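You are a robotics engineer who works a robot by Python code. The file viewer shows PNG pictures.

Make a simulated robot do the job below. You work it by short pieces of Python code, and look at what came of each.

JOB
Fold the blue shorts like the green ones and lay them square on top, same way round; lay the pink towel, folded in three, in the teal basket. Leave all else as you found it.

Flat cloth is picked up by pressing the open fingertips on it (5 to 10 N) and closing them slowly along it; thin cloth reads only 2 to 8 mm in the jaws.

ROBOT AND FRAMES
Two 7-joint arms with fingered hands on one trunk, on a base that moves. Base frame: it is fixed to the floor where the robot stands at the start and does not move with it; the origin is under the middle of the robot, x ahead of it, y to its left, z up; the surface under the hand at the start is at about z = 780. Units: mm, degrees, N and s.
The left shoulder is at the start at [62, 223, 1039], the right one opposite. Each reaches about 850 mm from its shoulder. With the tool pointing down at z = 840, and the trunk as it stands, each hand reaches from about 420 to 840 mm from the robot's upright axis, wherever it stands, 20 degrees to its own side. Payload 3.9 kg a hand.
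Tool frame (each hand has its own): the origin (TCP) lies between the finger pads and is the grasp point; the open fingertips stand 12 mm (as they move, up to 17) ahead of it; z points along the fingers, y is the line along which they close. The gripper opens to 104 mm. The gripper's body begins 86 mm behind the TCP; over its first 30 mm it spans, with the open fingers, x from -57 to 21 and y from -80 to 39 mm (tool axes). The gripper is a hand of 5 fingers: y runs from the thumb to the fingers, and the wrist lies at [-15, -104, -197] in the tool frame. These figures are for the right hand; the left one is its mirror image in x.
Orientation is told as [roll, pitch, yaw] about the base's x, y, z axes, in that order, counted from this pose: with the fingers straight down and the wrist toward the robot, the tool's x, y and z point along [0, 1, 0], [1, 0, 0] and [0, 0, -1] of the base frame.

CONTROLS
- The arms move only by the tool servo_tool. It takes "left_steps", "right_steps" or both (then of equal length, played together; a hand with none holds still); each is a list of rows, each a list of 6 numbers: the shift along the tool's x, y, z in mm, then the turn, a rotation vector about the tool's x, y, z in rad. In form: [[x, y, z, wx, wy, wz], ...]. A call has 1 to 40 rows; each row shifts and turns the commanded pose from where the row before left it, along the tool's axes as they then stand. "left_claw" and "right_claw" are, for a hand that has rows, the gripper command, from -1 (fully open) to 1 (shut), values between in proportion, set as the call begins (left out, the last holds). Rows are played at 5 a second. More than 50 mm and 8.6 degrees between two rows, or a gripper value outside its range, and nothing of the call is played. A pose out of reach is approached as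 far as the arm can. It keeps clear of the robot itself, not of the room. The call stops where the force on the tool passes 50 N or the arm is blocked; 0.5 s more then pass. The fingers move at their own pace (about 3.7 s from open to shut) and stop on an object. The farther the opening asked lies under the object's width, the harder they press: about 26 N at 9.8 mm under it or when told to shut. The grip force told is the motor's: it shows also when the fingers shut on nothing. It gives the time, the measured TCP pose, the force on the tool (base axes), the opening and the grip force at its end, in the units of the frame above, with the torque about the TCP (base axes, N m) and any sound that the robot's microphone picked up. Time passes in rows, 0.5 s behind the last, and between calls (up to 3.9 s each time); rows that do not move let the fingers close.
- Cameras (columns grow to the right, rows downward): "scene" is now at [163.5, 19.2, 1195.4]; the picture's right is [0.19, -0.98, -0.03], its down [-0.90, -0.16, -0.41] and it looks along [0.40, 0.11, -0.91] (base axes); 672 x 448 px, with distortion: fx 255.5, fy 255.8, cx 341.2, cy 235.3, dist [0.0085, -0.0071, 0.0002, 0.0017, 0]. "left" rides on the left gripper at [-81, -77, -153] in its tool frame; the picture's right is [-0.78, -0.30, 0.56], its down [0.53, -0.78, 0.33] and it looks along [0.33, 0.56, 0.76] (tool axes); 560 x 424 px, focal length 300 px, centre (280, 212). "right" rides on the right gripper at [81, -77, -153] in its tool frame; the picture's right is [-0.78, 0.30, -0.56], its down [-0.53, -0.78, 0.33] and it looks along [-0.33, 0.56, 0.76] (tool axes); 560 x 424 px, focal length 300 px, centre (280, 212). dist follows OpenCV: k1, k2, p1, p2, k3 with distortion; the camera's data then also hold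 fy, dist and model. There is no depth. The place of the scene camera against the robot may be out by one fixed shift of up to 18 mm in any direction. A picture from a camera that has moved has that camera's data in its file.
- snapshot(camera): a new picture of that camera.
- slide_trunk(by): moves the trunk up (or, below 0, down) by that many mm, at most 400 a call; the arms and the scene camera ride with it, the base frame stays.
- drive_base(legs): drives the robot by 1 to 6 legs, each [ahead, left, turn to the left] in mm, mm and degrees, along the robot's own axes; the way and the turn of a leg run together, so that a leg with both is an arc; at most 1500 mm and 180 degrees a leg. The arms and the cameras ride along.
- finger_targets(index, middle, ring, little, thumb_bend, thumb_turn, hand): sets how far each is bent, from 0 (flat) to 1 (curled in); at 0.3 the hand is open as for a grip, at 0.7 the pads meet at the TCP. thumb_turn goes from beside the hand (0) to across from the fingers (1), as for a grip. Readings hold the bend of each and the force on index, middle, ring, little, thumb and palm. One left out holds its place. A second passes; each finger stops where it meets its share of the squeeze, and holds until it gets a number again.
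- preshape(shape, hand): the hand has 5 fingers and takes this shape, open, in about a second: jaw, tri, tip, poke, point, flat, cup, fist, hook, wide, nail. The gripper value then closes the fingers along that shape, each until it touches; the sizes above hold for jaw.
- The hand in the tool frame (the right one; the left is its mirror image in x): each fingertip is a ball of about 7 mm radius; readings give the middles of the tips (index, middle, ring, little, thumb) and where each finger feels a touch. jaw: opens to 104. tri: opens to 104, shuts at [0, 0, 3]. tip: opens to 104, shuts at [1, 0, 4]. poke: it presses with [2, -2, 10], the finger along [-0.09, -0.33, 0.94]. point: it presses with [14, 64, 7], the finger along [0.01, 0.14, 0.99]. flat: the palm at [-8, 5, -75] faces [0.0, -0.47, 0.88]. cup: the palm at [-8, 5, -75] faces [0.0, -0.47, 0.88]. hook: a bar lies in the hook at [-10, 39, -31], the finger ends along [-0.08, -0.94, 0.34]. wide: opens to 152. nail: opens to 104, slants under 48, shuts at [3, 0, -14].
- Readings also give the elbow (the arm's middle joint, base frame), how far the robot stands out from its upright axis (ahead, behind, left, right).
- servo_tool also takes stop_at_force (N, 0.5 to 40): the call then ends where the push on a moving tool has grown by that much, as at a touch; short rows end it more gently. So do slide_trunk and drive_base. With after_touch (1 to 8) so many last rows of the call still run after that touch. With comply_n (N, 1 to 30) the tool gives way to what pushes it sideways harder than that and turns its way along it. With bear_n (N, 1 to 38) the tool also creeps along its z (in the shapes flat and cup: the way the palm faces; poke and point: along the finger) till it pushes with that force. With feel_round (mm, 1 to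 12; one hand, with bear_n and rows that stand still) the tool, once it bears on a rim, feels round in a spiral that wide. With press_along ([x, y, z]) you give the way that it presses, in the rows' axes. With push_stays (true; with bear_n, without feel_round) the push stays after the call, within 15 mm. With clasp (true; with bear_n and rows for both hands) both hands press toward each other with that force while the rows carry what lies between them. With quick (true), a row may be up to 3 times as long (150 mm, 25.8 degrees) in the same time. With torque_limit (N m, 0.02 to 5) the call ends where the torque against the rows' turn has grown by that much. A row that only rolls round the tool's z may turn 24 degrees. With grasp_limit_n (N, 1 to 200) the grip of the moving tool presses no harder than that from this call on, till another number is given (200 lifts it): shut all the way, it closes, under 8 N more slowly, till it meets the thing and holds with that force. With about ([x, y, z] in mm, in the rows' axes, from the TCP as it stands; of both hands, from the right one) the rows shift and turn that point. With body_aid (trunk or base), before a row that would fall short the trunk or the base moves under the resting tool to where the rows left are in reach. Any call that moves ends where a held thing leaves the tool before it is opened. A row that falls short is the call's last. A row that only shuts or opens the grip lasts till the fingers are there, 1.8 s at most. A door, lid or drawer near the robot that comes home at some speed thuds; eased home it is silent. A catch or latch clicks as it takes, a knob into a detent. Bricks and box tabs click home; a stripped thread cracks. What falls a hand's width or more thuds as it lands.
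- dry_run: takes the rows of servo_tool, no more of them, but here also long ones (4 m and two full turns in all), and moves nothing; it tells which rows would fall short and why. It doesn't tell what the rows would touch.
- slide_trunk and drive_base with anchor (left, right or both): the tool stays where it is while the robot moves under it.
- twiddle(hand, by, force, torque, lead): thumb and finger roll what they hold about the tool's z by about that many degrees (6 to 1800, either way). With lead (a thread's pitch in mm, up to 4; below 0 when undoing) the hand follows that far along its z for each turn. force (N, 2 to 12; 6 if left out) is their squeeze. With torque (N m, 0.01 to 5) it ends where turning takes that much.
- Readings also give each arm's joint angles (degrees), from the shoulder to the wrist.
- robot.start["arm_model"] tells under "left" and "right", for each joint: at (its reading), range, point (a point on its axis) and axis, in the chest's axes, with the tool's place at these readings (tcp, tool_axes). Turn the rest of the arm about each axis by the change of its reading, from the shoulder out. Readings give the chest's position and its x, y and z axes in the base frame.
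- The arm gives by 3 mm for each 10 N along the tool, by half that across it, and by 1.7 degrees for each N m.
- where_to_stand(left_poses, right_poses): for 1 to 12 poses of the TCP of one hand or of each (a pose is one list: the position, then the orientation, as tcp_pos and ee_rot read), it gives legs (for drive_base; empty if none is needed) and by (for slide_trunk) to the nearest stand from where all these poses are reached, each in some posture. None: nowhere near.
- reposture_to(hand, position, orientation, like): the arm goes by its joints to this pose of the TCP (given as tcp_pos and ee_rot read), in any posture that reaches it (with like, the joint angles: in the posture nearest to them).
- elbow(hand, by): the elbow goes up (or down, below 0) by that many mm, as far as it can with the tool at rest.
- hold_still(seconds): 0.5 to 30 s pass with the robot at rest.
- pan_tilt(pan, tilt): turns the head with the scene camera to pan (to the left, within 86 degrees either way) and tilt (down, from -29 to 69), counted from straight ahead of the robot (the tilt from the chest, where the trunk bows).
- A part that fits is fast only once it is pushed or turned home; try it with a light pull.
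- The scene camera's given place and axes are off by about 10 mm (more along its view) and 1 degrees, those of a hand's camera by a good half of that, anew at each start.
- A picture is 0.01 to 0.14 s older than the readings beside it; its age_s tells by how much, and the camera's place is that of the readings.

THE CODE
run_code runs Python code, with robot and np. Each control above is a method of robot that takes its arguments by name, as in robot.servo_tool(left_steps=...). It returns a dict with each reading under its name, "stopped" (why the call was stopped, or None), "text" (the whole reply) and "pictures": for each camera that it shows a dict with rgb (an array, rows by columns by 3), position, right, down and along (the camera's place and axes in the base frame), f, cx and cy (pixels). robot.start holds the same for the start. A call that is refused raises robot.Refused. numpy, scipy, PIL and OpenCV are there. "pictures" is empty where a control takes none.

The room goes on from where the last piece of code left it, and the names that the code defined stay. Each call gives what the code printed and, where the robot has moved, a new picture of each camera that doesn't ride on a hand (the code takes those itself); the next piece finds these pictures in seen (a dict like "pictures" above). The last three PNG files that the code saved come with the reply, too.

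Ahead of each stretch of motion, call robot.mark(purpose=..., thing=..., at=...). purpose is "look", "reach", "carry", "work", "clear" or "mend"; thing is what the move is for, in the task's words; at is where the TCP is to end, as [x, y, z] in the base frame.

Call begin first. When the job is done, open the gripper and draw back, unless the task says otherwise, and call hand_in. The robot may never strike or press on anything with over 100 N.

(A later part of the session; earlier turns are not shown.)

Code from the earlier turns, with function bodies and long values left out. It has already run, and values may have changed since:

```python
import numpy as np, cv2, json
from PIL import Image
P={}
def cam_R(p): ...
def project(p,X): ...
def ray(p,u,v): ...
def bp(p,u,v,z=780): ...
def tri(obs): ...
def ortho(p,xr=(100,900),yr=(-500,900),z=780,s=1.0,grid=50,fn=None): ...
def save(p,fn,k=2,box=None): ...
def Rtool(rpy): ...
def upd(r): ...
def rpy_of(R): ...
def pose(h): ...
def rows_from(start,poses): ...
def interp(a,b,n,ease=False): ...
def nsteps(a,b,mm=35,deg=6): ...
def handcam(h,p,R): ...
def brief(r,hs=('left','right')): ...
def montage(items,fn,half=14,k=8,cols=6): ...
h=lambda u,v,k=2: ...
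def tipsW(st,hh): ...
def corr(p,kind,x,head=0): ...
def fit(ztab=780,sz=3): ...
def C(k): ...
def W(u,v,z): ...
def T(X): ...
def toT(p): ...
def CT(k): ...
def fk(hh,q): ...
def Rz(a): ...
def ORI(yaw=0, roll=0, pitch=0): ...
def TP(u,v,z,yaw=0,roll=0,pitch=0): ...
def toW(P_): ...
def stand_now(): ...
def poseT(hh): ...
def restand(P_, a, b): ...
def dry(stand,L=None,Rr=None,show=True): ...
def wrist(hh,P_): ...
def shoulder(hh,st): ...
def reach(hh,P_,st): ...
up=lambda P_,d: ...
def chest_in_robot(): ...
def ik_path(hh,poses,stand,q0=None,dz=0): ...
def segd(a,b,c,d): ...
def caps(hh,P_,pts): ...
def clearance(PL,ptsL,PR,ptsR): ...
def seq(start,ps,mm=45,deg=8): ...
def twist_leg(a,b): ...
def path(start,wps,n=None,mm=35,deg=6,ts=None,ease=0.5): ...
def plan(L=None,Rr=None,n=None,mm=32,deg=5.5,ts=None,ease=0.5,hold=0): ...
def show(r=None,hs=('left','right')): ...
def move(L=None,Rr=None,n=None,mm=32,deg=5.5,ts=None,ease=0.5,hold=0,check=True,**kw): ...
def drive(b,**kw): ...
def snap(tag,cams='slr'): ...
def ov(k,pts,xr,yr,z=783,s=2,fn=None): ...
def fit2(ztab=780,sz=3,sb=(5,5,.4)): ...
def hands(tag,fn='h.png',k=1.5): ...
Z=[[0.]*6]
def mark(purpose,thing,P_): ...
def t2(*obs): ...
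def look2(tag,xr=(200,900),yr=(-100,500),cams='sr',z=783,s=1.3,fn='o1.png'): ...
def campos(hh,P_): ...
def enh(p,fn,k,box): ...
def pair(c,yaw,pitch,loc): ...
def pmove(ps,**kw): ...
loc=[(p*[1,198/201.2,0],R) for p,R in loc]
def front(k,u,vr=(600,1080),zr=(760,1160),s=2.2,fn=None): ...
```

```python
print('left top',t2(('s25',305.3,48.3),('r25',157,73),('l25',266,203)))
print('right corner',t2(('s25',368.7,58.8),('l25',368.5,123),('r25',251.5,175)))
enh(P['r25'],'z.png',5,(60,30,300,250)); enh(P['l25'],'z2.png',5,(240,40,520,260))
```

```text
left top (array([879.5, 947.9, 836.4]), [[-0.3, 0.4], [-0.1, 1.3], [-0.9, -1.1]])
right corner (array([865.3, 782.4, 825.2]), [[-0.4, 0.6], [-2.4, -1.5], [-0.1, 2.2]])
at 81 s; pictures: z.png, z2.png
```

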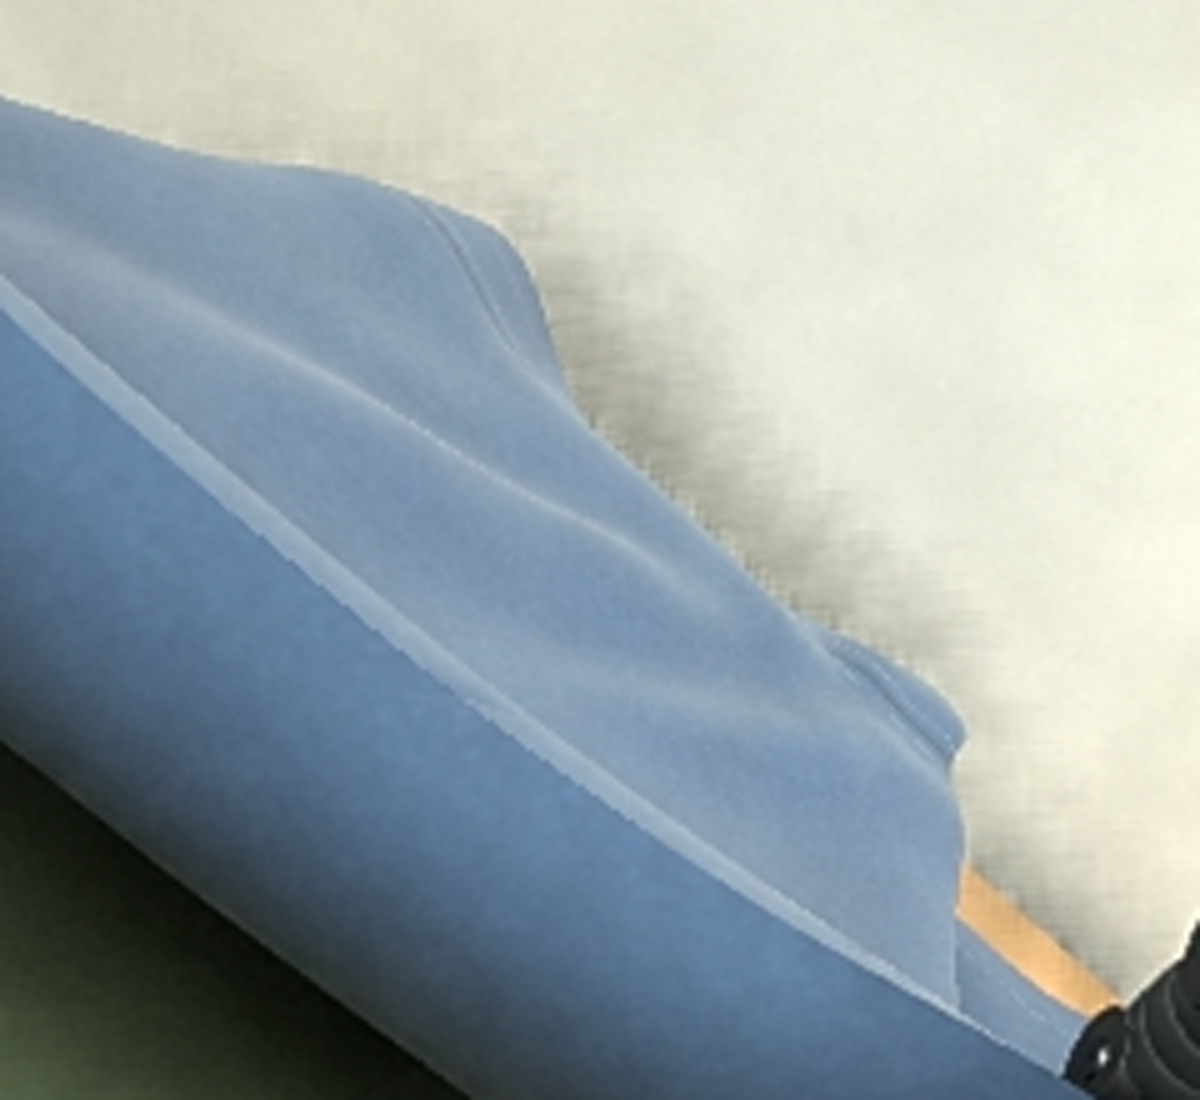

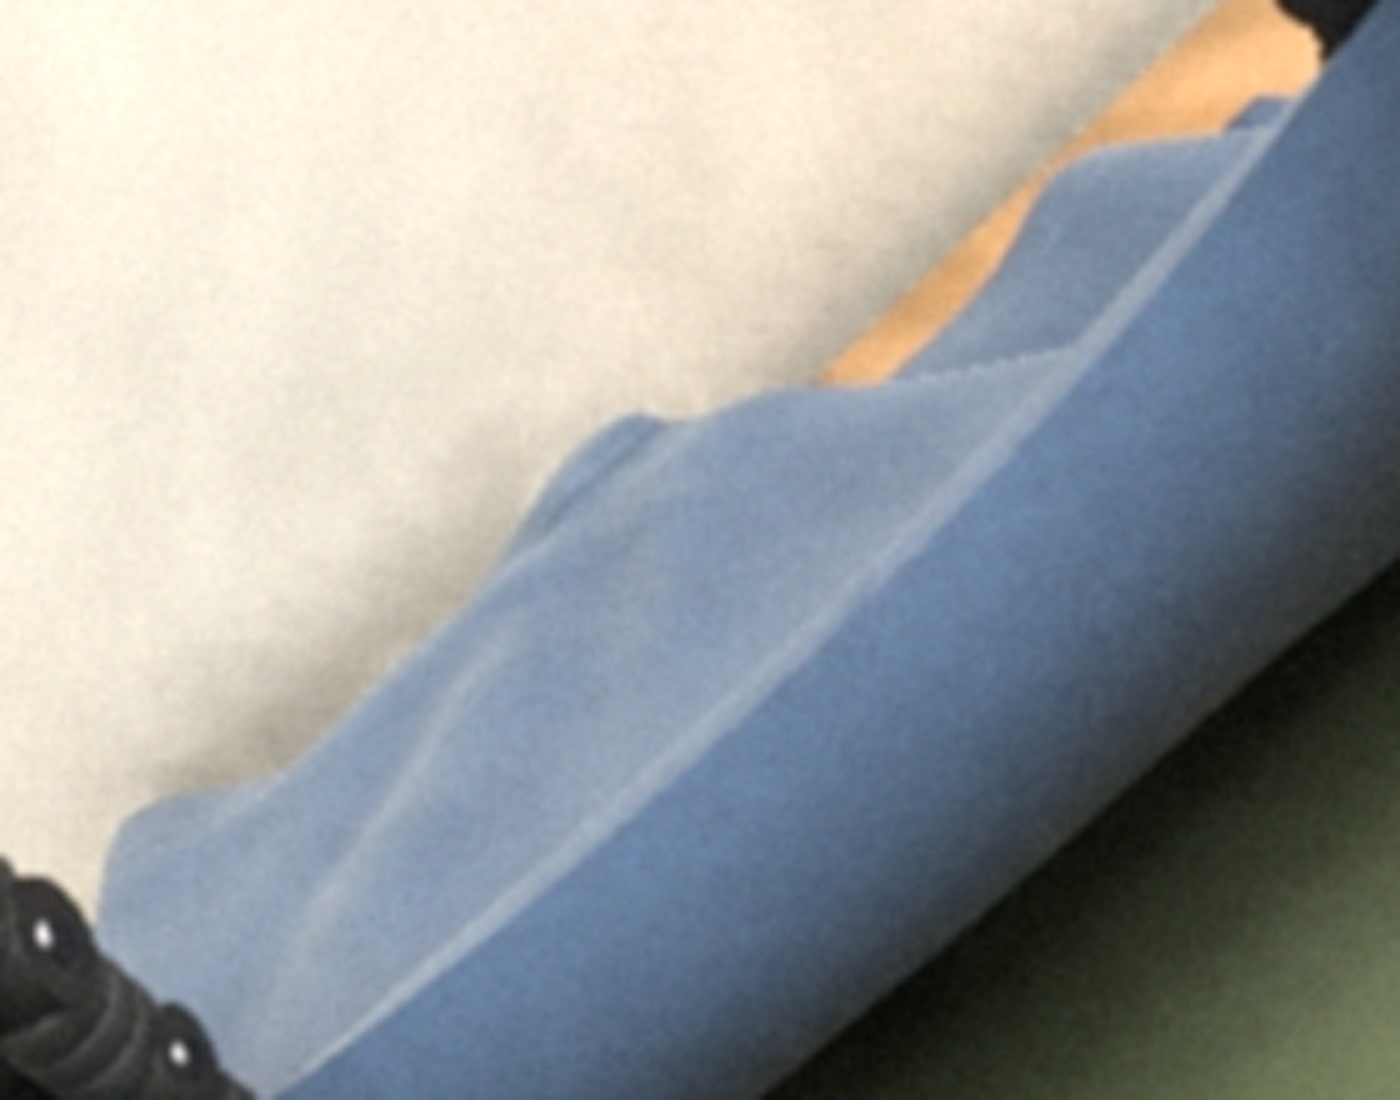

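```python
r=pmove([((628,843,870),0,23),((606,843,843),0,20)],n=7,ease=0.4)
hands('26'); save(P['s26'],'z.png',6,(240,0,440,160))
look2('26',(520,950),(620,1050),'slr',z=815,s=1.25)
```

```text
t 86.8 stopped: None
stand [ 12.7 709.1   2.9] chest z 1045.8
left [606.1 942.2 843.4] [  2.4 -21.2 -14.6] F [ 1.  -0.4  0.4] gap 0.0 grip 26.3 ff [0.0, 0.1, 0.1, 0.1, 0.0, 0.1] elb [ 233. 1208.  961.] q [ 75.  56. -67. 112.  37. -52.  47.]
right [606.  744.6 843.2] [ -1.6 -21.7  11.4] F [1.5 0.3 0.6] gap 0.0 grip 26.3 ff [0.0, 0.0, 0.0, 0.0, 0.0, 0.0] elb [ 403.  402. 1028.] q [  99.   23.  -97.  106. -153.   75.  -92.]
at 87 s; pictures: scene, h.png, z.png, o1.png
```

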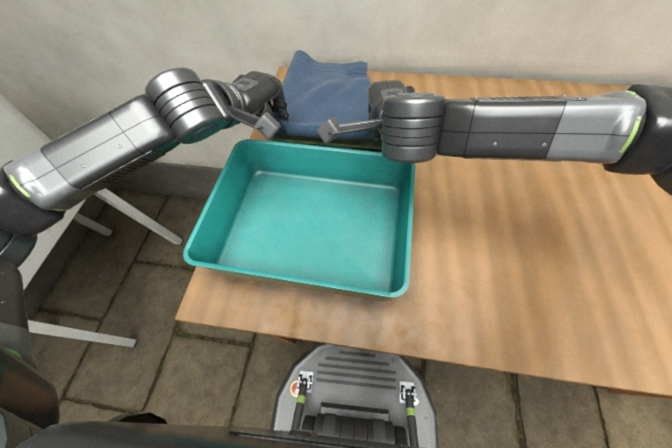

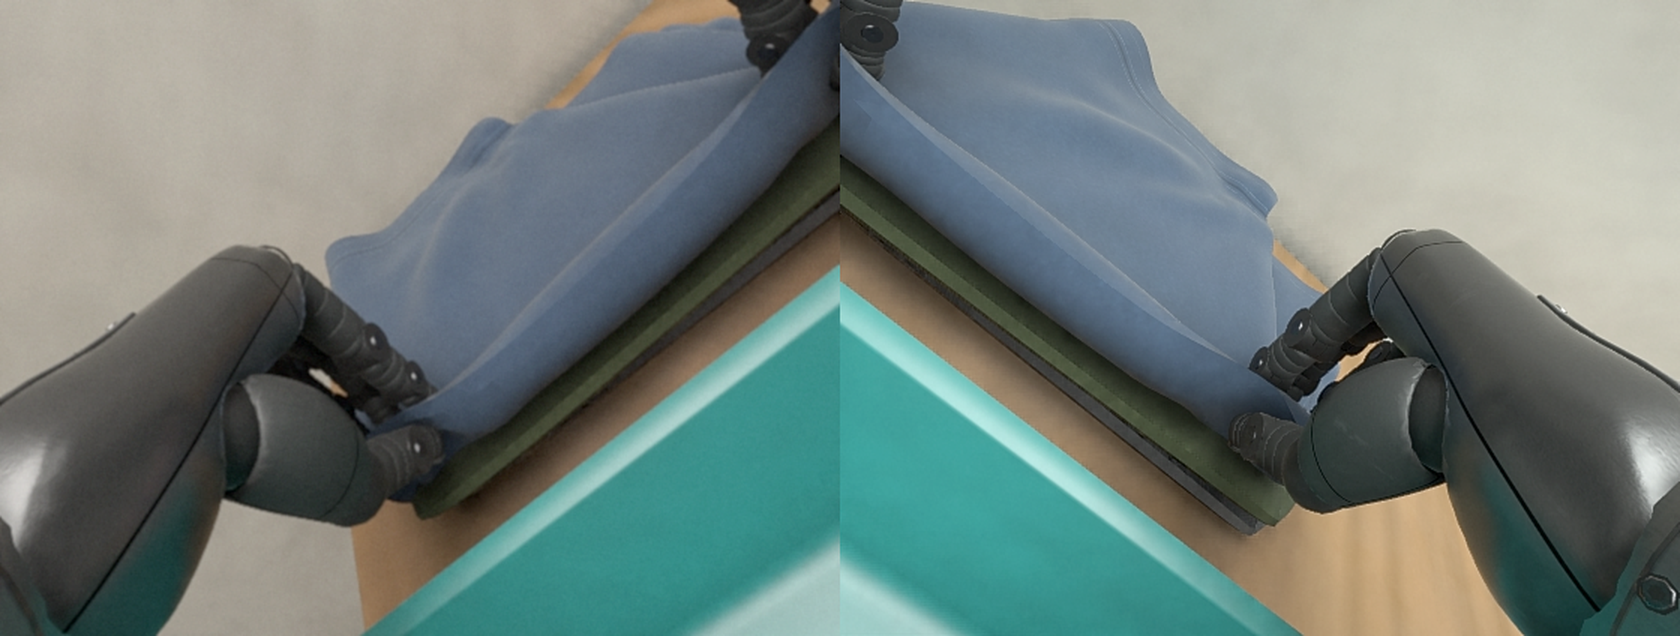

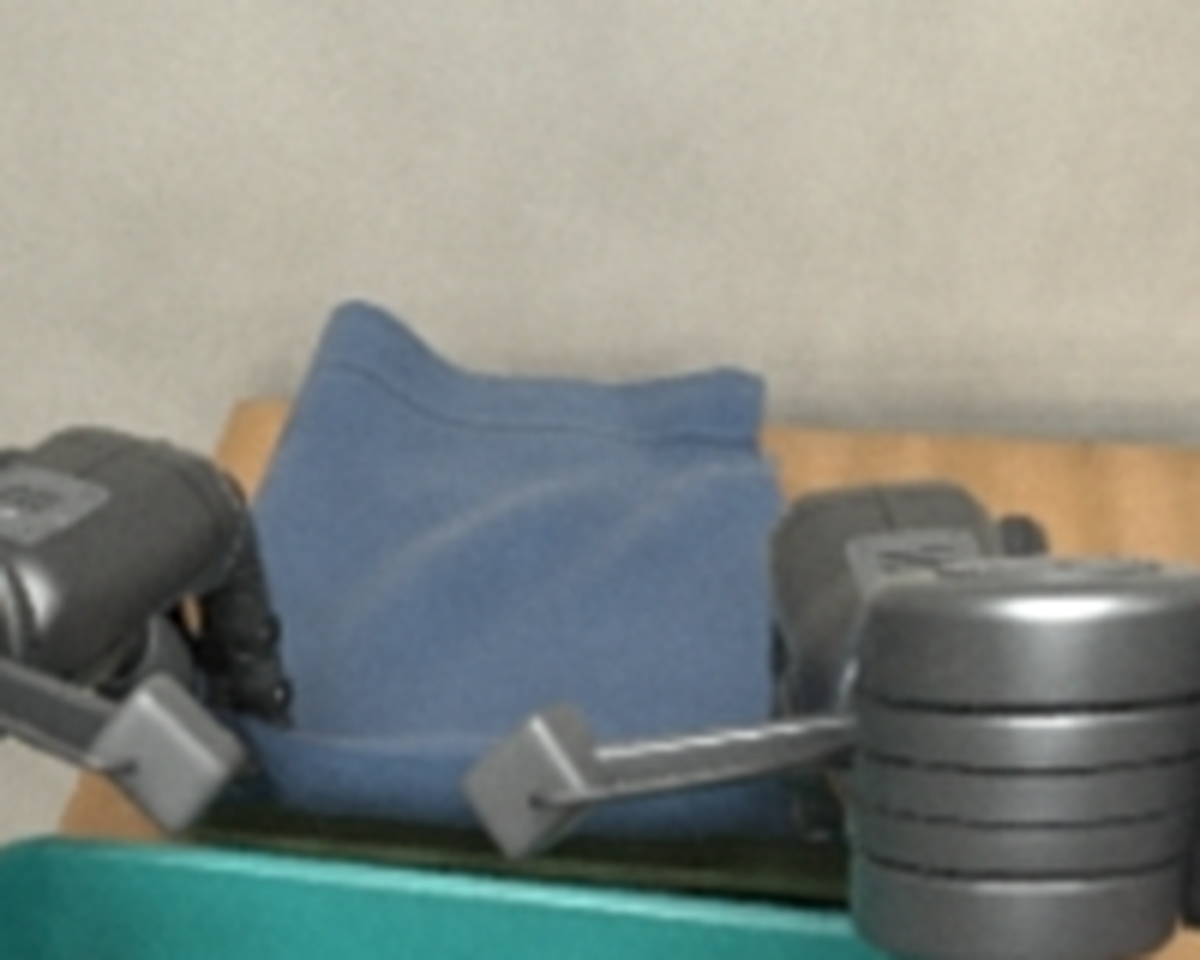

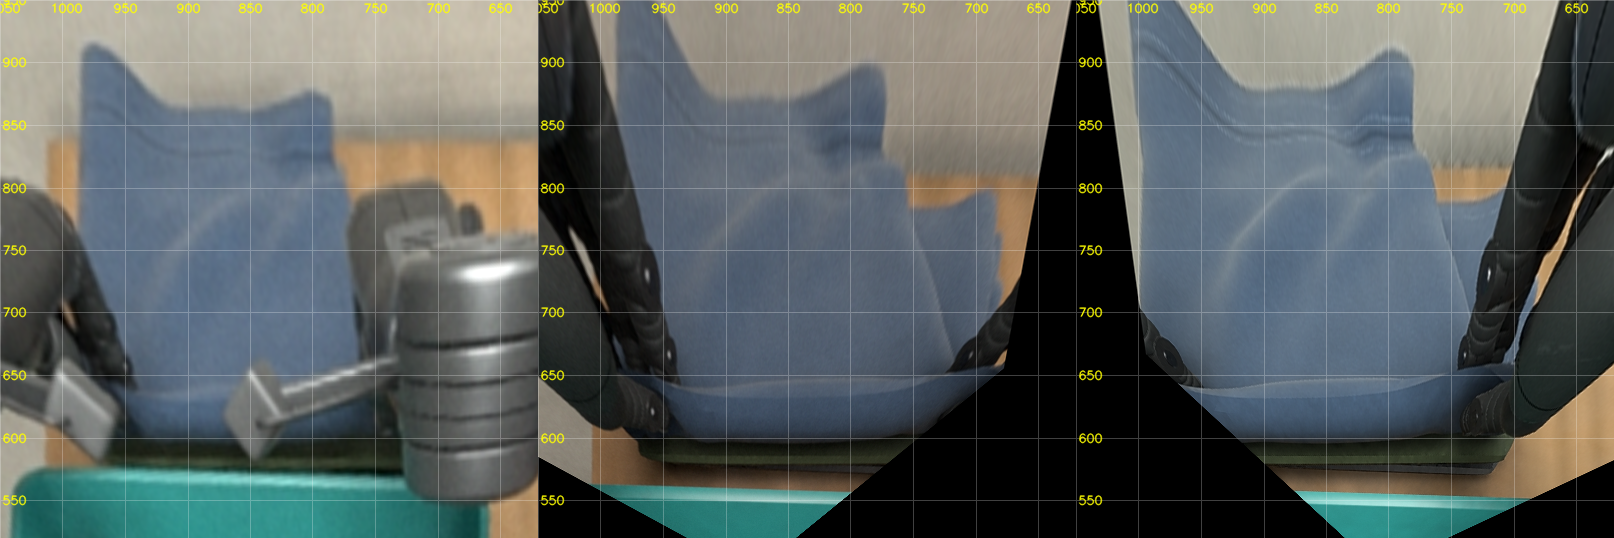

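```python
def prof_clear(c,pitch,yk=-46):
    th=np.radians(pitch); pts=np.array([(-25,3),(yk,-50),(-42,-90),(-65,-100),(-82,-115),(-102,-135)],float)
    Q=np.vstack([np.linspace(a,b,10) for a,b in zip(pts,pts[1:])])
    u=c[0]+Q[:,0]*np.cos(th)+Q[:,1]*np.sin(th); z=c[2]+Q[:,0]*np.sin(th)-Q[:,1]*np.cos(th)
    return np.min(np.hypot(np.maximum(u-528,0),np.maximum(z-864,0))).round(1)
rel=[((590,843,837),0,1),((576,843,843),0,-18),((584,843,905),0,-10)]
print(prof_clear((601,843,831),19),[prof_clear(c,p) for c,_,p in rel])
r=pmove([((601,843,831),0,19)],n=3)
if r and not r['stopped']:
    snap('27')
    q=[pair(*p,loc) for p in rel]
    st=plan([a[0] for a in q],[a[1] for a in q],n=16,ts=[0,0.3,0.6,1],ease=0.3)
    t=robot.dry_run(**st)['text']; print(t[:60])
    if 'fall short' not in t:
        mark('clear','blue shorts',q[-1][0])
        r=upd(robot.servo_tool(**{k:Z*4+v for k,v in st.items()},left_claw=0.58,right_claw=0.58)); show(r)
hands('28'); save(P['s28'],'z.png',6,(240,0,440,160))
look2('28',(520,950),(620,1050),'slr',z=815,s=1.25)
```

```text
12.7 [np.float64(22.6), np.float64(22.3), np.float64(52.4)]
t 87.8 stopped: None
stand [ 12.6 709.1   2.9] chest z 1046.0
left [601.2 941.1 834.9] [  2.  -20.4 -14.5] F [ 0.6 -1.7  6.8] gap 0.0 grip 26.1 ff [0.0, 0.0, 0.0, 0.0, 0.0, 0.0] elb [ 232. 1208.  958.] q [ 74.  56. -67. 112.  37. -52.  47.]
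right [601.1 743.8 834.1] [ -1.8 -20.9  11.6] F [1.6 1.6 6.1] gap 0.0 grip 26.1 ff [0.1, 0.1, 0.0, 0.1, 0.1, 0.0] elb [ 403.  403. 1024.] q [  98.   22.  -98.  106. -153.   75.  -92.]
every row is in reach
left fingertips at the last pose, as n
t 93.8 stopped: None
stand [ 12.6 709.1   2.9] chest z 1045.5
left [584.5 943.6 900.7] [ -5.2   8.6 -14. ] F [-0.4 -0.1 -0.1] gap 18.8 grip 0.1 ff [0.1, 0.0, 0.1, 0.0, 0.0, 0.1] elb [ 293. 1172. 1015.] q [ 93.  46. -66.  93.  76. -82.  30.]
right [584.2 744.  901.6] [ 3.6  8.5 10.6] F [-0.1 -0.6 -0.5] gap 21.1 grip 0.0 ff [0.1, 0.0, 0.0, 0.0, 0.1, 0.1] elb [ 407.  422. 1076.] q [ 107.   19.  -86.   88. -108.   81. -116.]
at 94 s; pictures: scene, h.png, z.png, o1.png
```

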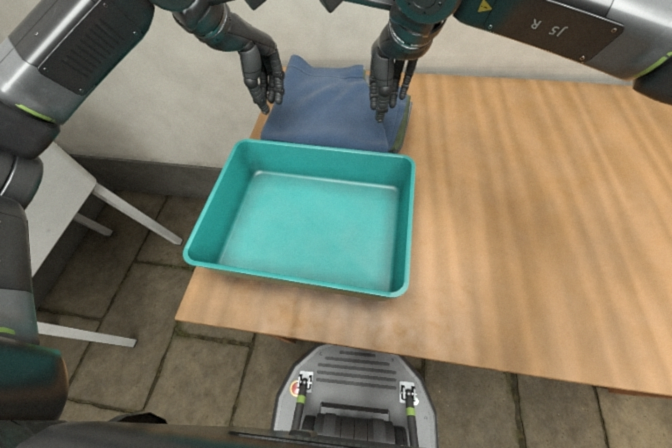

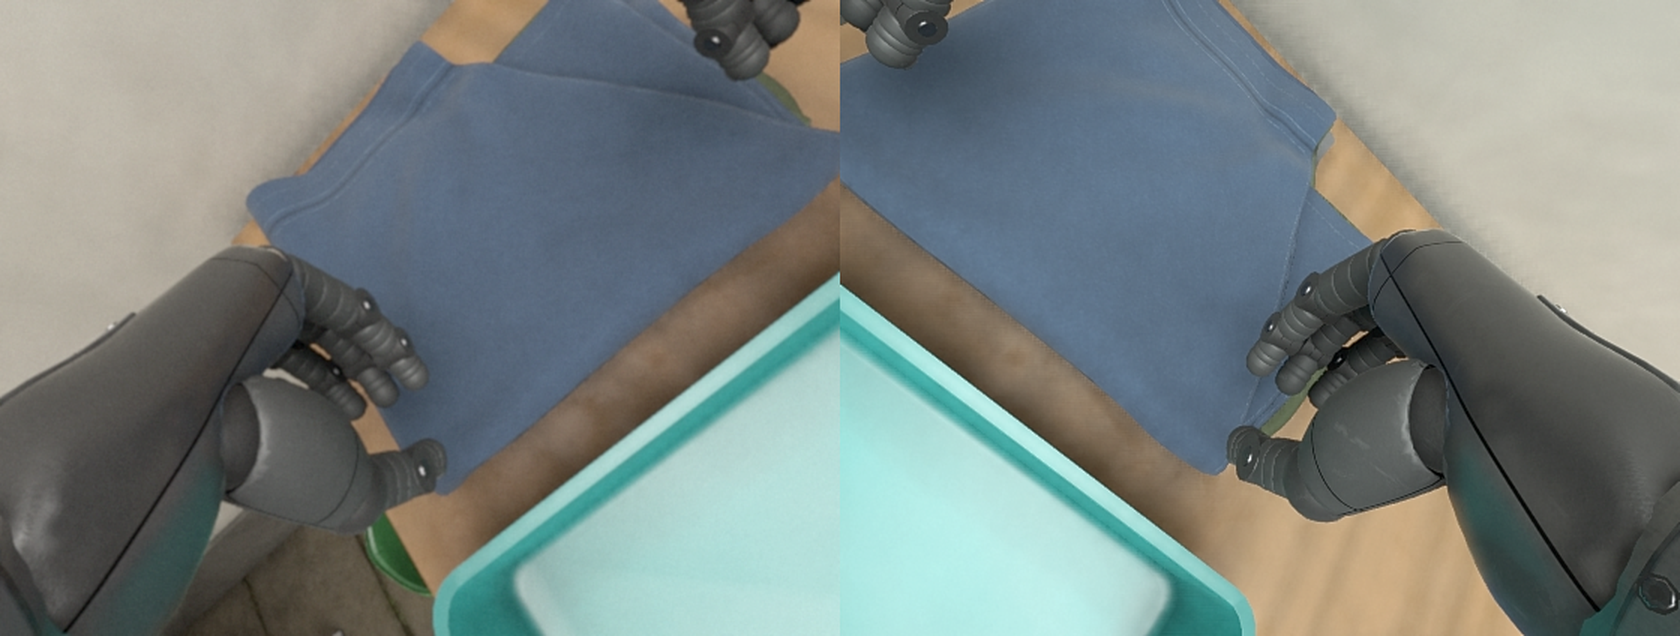

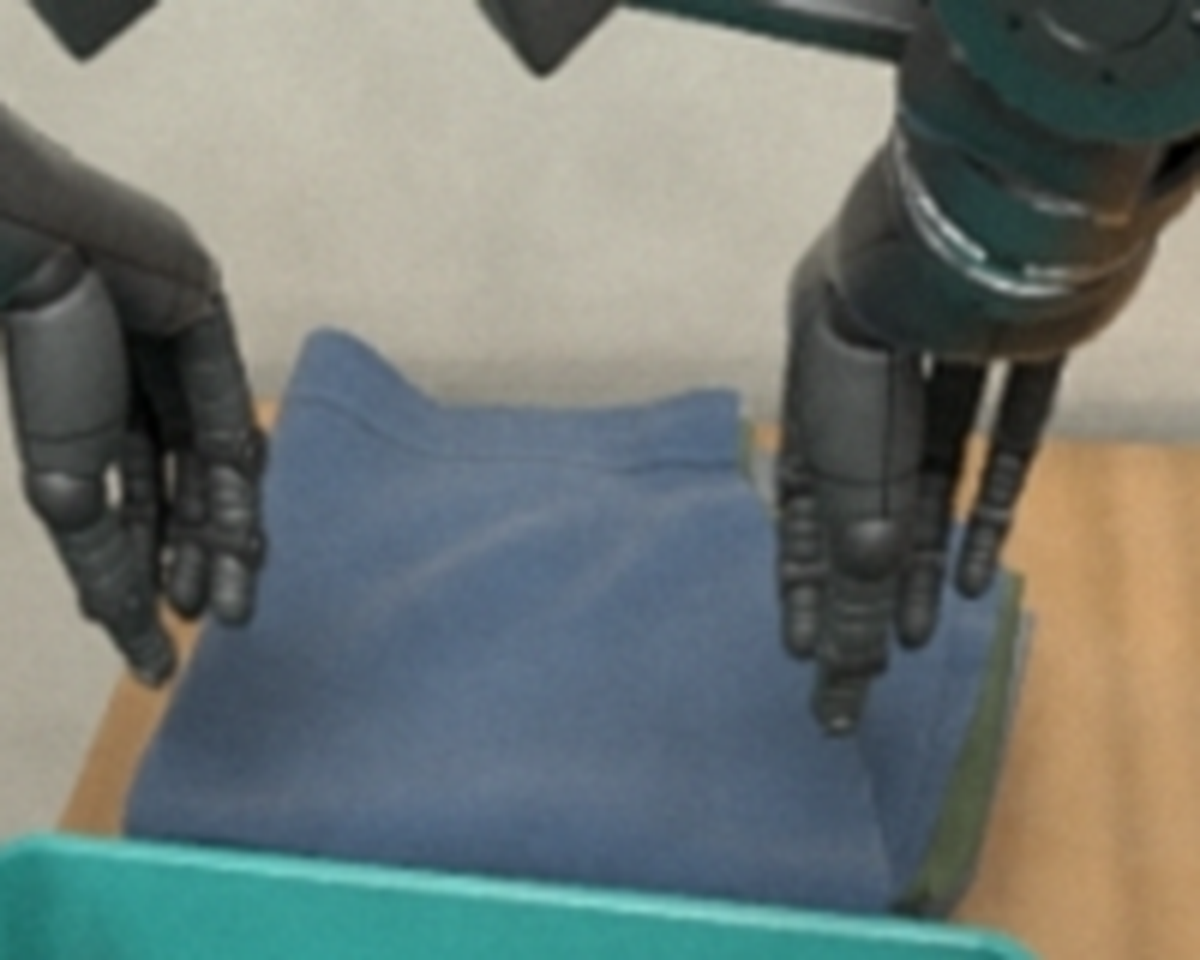

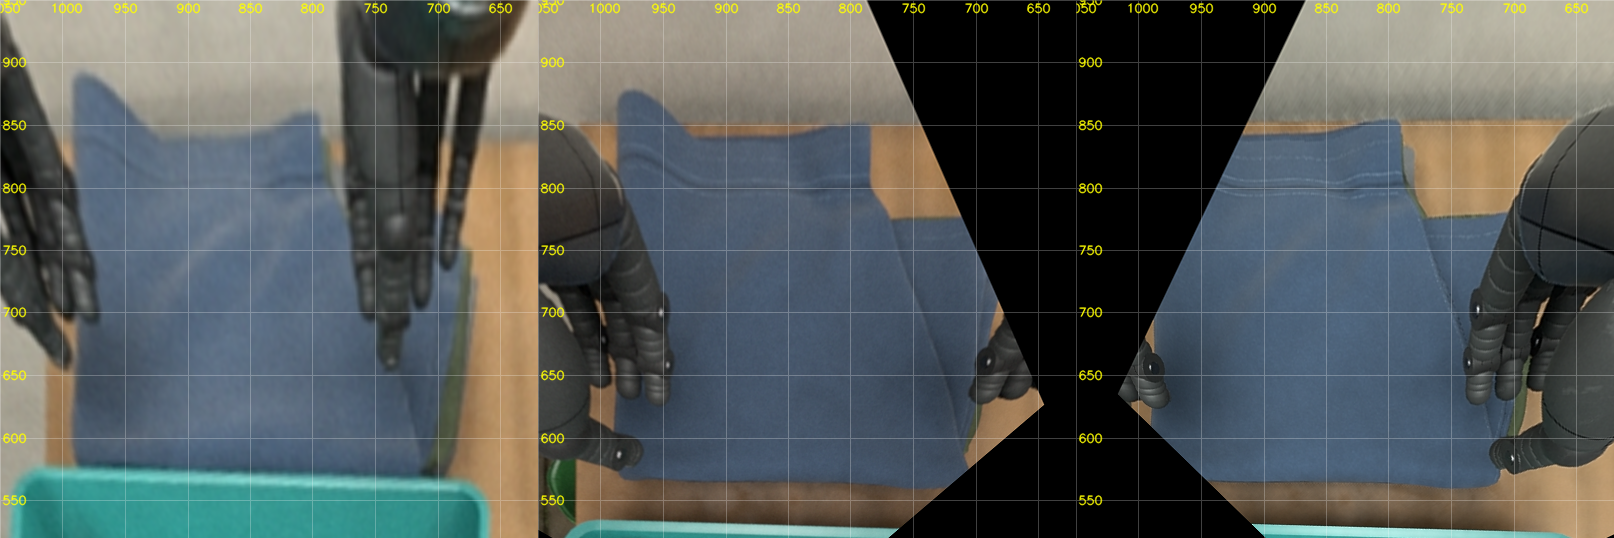

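```python
Ln=TP(750,959,838,-16,-2,3); Rn=TP(750,773,838,16,2,3)
dry(stand_now(),[Ln,(Ln[0]+[16,-6,-8],Ln[1])],[Rn,(Rn[0]+[16,-6,-8],Rn[1])])
mark('mend','blue shorts, slide square onto the green ones',Ln)
r=move([(Ln[0]+[-30,-2,32],Ln[1]),Ln],[(Rn[0]+[-30,-4,32],Rn[1]),Rn],n=10,ts=[0,0.68,1])
if r and not r['stopped']:
    r=upd(robot.servo_tool(left_steps=Z*6,right_steps=Z*6,bear_n=3)); show(r)
hands('29'); look2('29',(520,950),(620,1050),'slr',z=815,s=1.25)
```

```text
(np.float64(12.619616524645688), np.float64(709.0518636029178), 2.8999999999999995) every row is in reach
t 96.2 stopped: None
stand [ 12.6 709.1   2.9] chest z 1046.5
left [750.6 959.2 838.4] [ -1.9  -3.6 -16. ] F [-0.7  0.   0.4] gap 18.8 grip 0.1 ff [0.1, 0.0, 0.1, 0.0, 0.0, 0.0] elb [ 351. 1089.  991.] q [ 89.  28. -66.  53.  70. -58.   3.]
right [750.9 772.2 837.9] [ 1.8 -3.3 15.5] F [ 0.3 -0.4  0. ] gap 21.1 grip 0.0 ff [0.0, 0.0, 0.0, 0.0, 0.1, 0.0] elb [ 415.  518. 1031.] q [  99.    2.  -88.   45. -114.   55. -143.]
t 97.8 stopped: None
stand [ 12.6 709.1   2.9] chest z 1046.6
left [750.7 958.7 831.9] [ -1.9  -3.6 -16. ] F [-1.   0.1  1.3] gap 22.0 grip 0.0 ff [0.0, 0.0, 0.1, 0.0, 0.0, 0.1] elb [ 350. 1088.  987.] q [ 89.  27. -66.  53.  70. -58.   3.]
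right [750.9 772.6 832.2] [ 1.8 -3.3 15.4] F [-0.3 -0.6  2.2] gap 21.2 grip 0.0 ff [0.0, 0.1, 0.0, 0.1, 0.0, 0.0] elb [ 415.  520. 1028.] q [  98.    2.  -88.   44. -115.   54. -143.]
at 98 s; pictures: scene, h.png, o1.png
```

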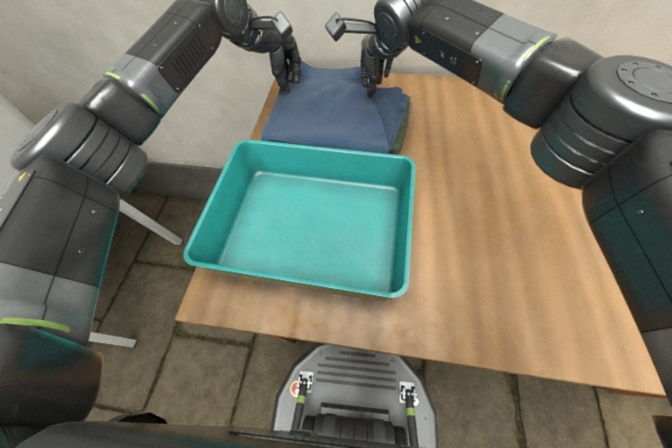

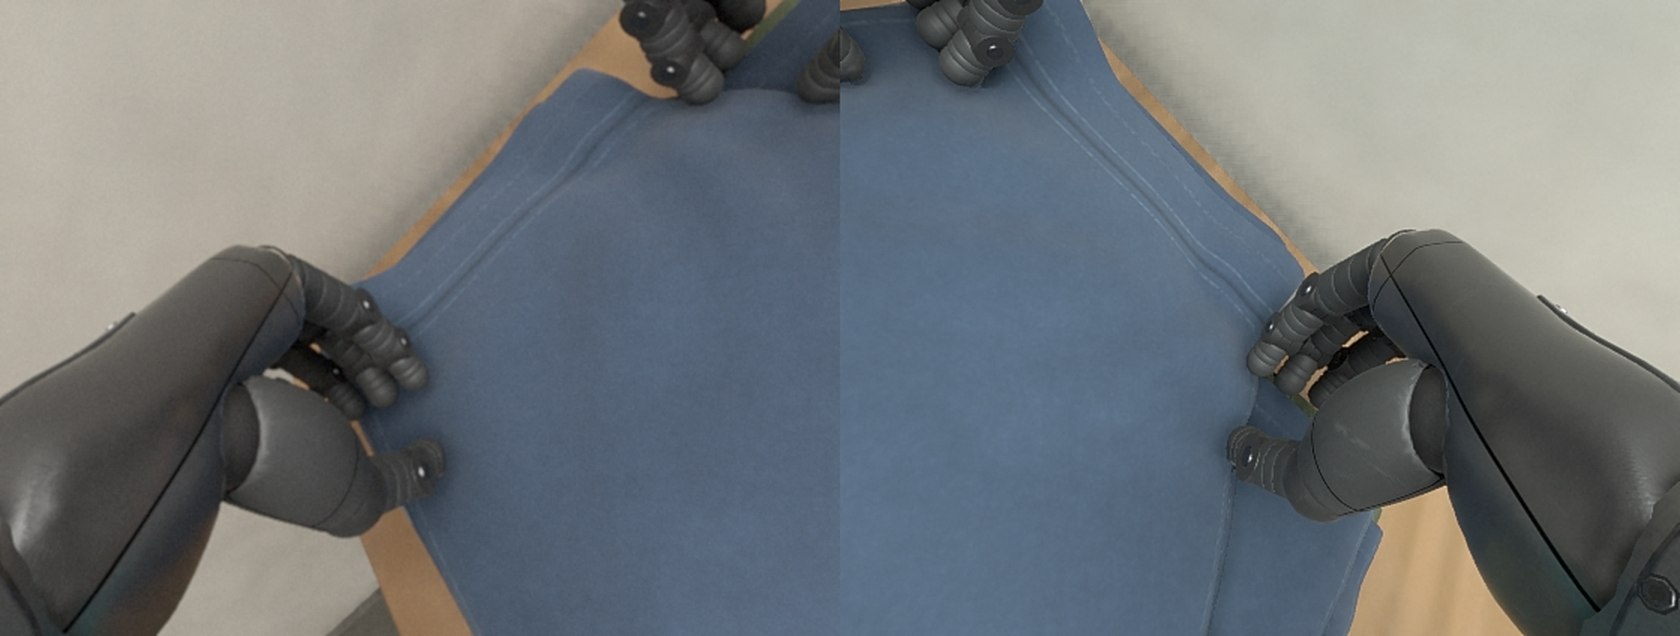

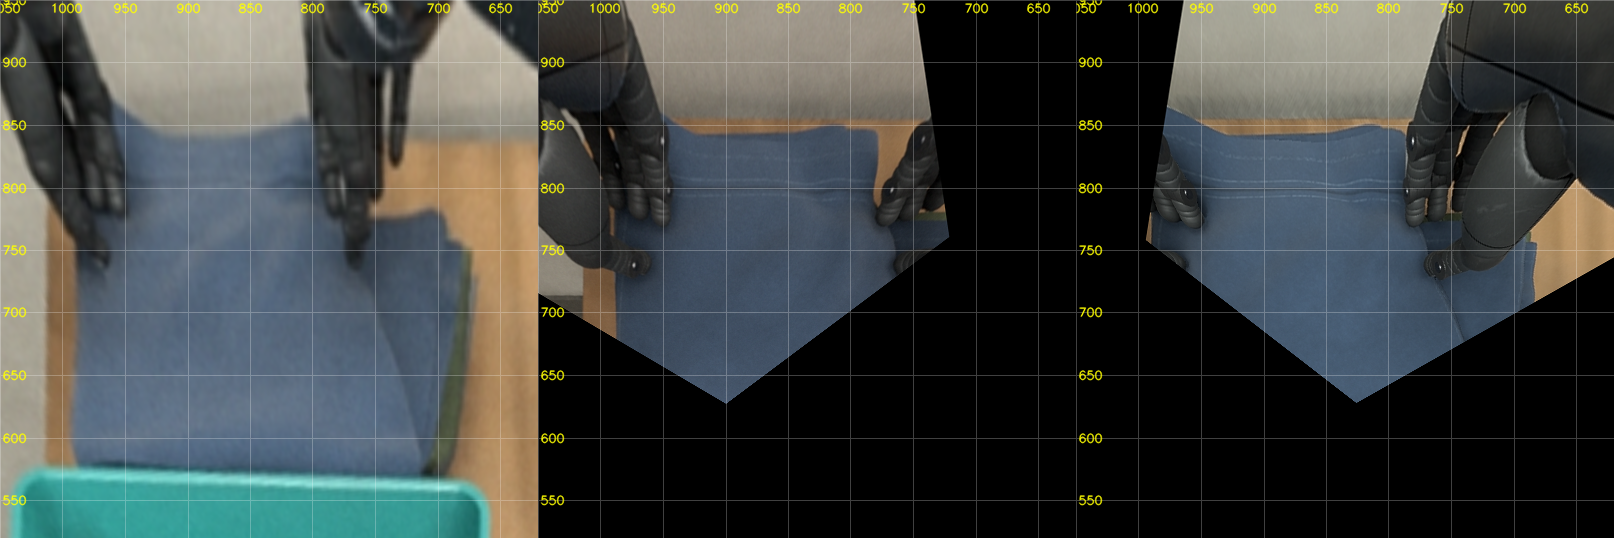

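```python
def lin(hh,d,n):
    R=poseT(hh)[1]; s=R.T@np.array(d,float)/n; return [[*map(float,s),0.,0.,0.]]*n
r=upd(robot.servo_tool(left_steps=Z*2+lin('left',(15,-7,0),6)+Z,right_steps=Z*2+lin('right',(15,-7,0),6)+Z,bear_n=3.5)); show(r)
hands('30'); look2('30',(520,950),(620,1050),'slr',z=815,s=1.25)
a=ortho(CT('s23'),(520,950),(620,1050),812,1.8); b=ortho(CT('s30'),(520,950),(620,1050),820,1.8); Image.fromarray(np.hstack([a,b])).save('o2.png')
```

```text
t 100.1 stopped: None
stand [ 12.6 709.1   2.9] chest z 1046.5
left [765.2 952.2 831.6] [ -1.9  -3.6 -16. ] F [-2.1  0.9  2.6] gap 20.9 grip 0.1 ff [0.0, 0.1, 0.1, 0.0, 0.0, 0.0] elb [ 361. 1067.  992.] q [ 90.  23. -65.  45.  70. -57.  -0.]
right [765.1 766.5 829.7] [ 1.8 -3.3 15.4] F [-1.6  0.2  1.7] gap 22.3 grip 0.0 ff [0.0, 0.0, 0.1, 0.0, 0.0, 0.0] elb [ 413.  534. 1026.] q [  98.   -0.  -87.   37. -112.   53. -148.]
at 100 s; pictures: scene, h.png, o1.png, o2.png
```

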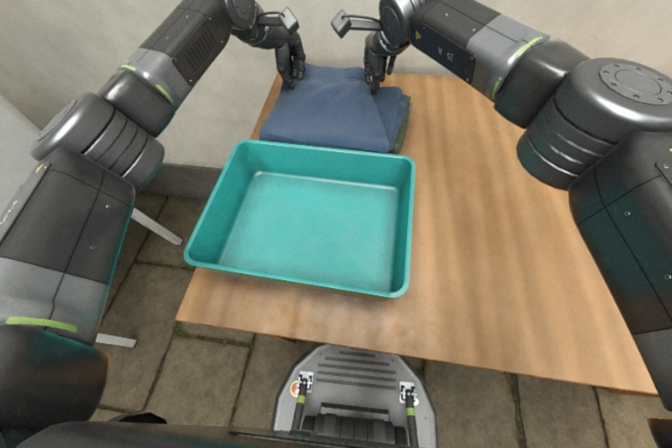

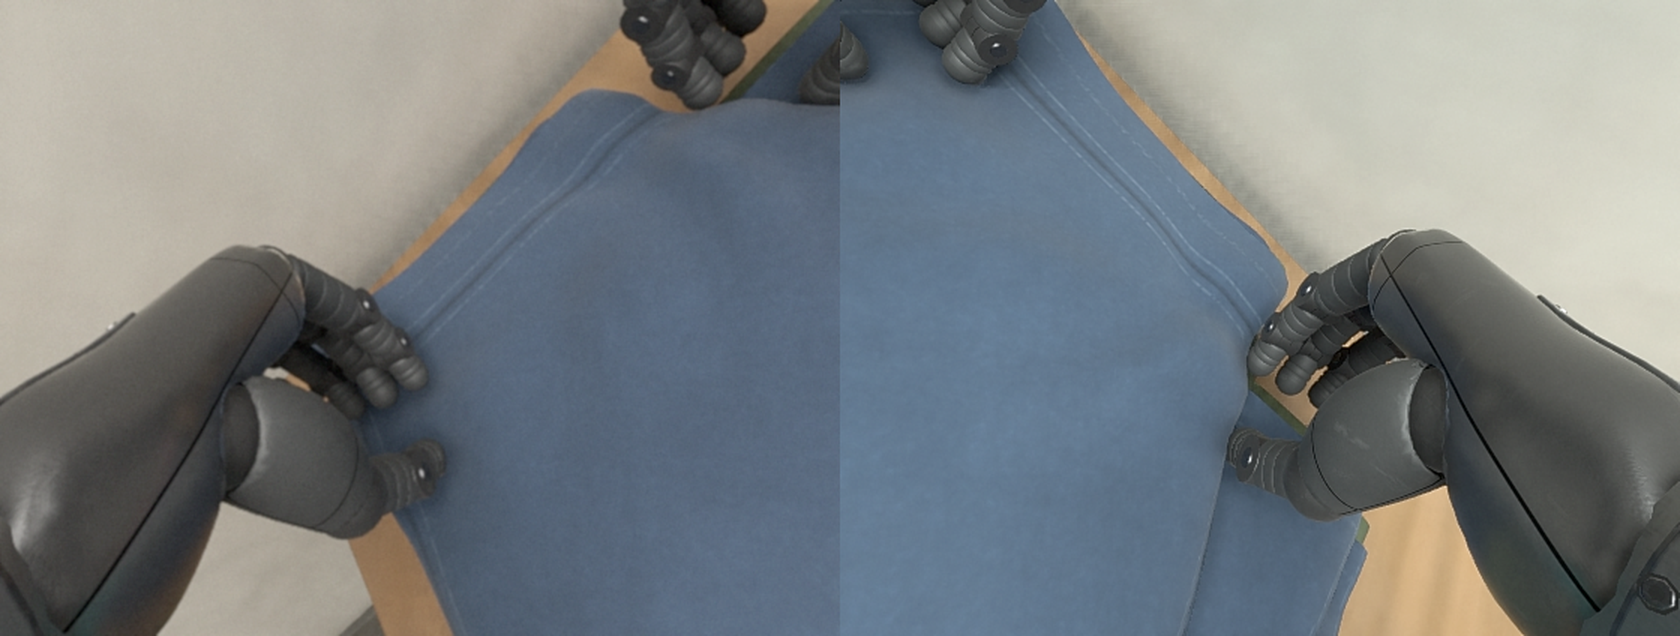

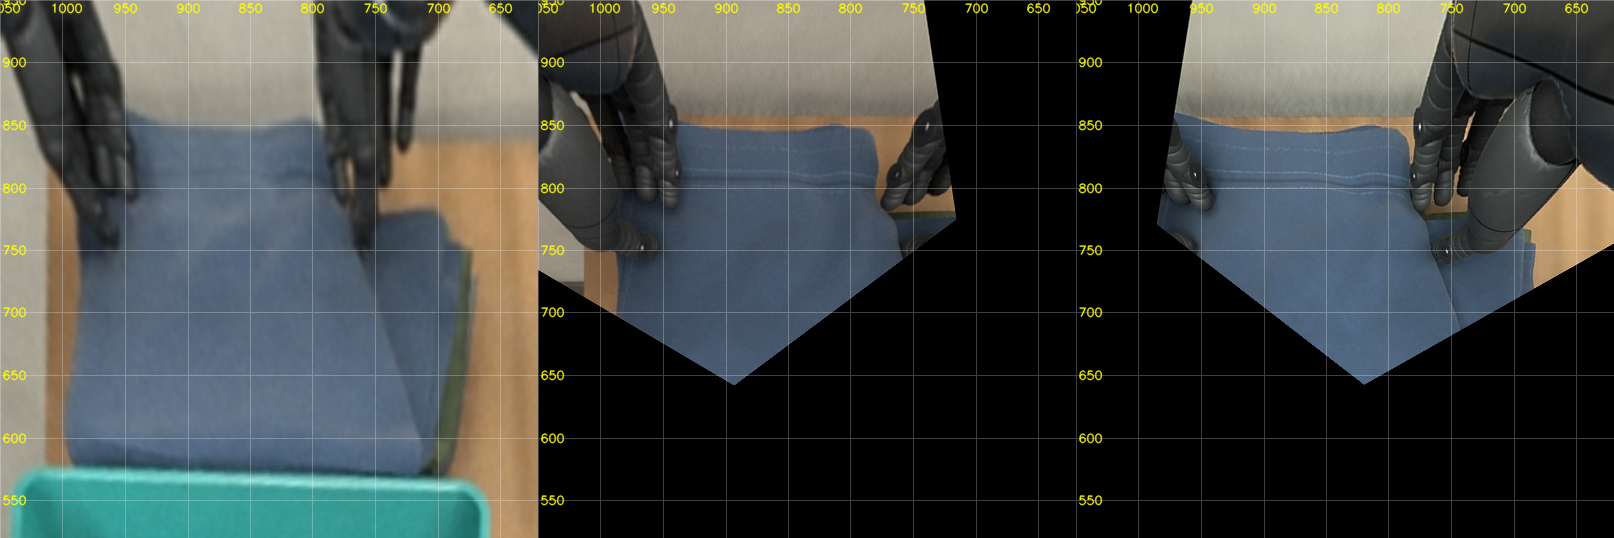

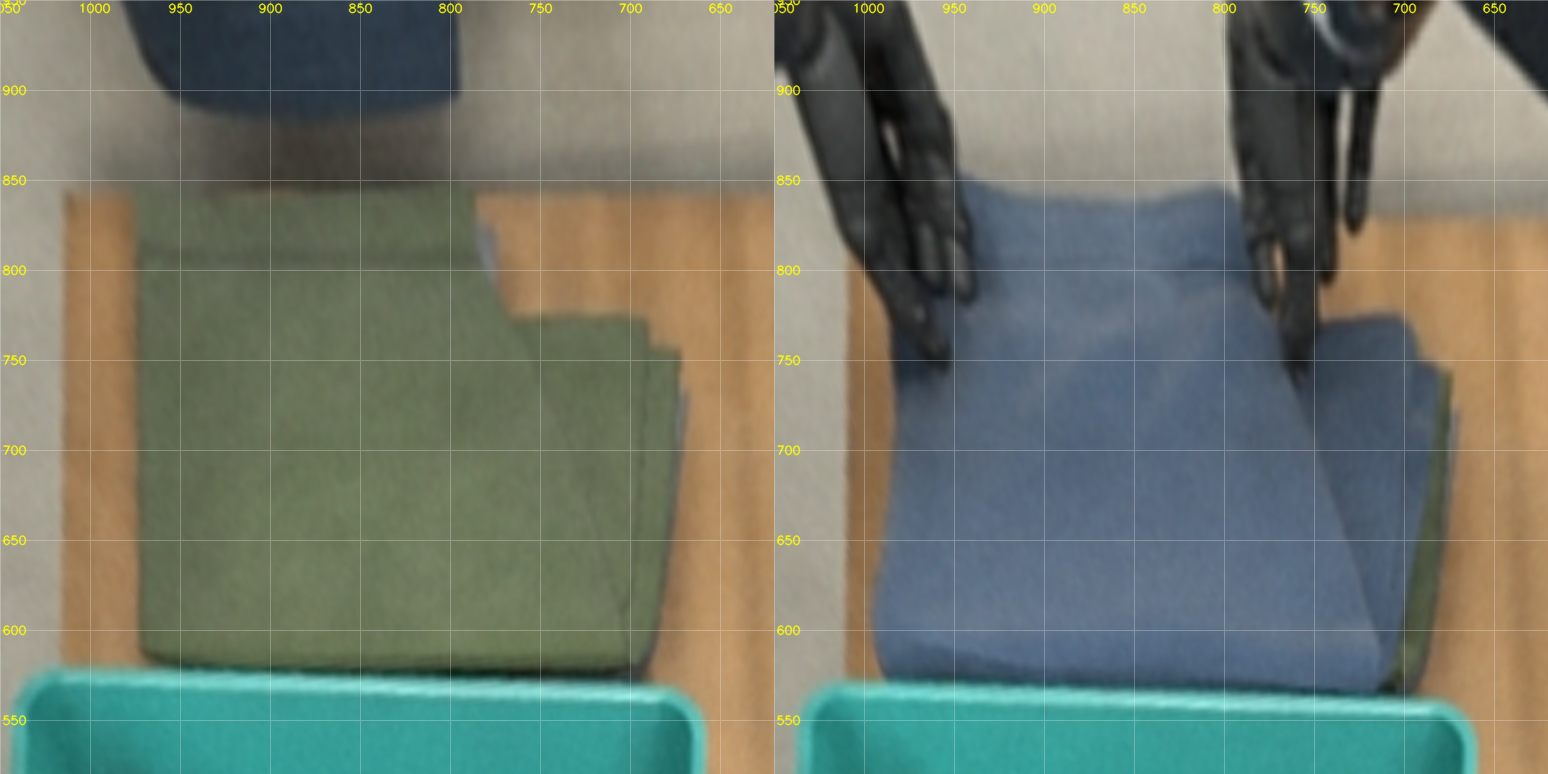

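```python
L0,R0_=poseT('left'),poseT('right')
mark('clear','blue shorts',(790,960,895))
r=move([(L0[0]+[-2,0,28],L0[1]),TP(790,962,895,-10,-2,18)],[(R0_[0]+[-4,-2,28],R0_[1]),TP(660,660,930,16,2,3)],n=8,ts=[0,0.3,1])
hands('31'); look2('31',(520,950),(620,1050),'slr',z=818,s=1.25)
save(P['s31'],'z.png',6,(240,20,440,170))
```

```text
t 102.2 stopped: None
stand [ 12.6 709.1   2.9] chest z 1046.5
left [790.8 961.5 893.5] [ -1.7 -18.5  -9.1] F [-0.5 -0.3 -0.3] gap 21.4 grip 0.1 ff [0.0, 0.0, 0.0, 0.1, 0.1, 0.1] elb [ 347. 1096.  992.] q [ 90.  29. -63.  58.  58. -48.  16.]
right [661.  658.7 928. ] [ 2.2 -3.9 16.3] F [-0.3 -0.2 -0.2] gap 23.4 grip 0.1 ff [0.0, 0.1, 0.0, 0.0, 0.0, 0.1] elb [ 383.  354. 1075.] q [ 107.   32.  -86.   88. -112.   67. -132.]
at 102 s; pictures: scene, h.png, o1.png, z.png
```

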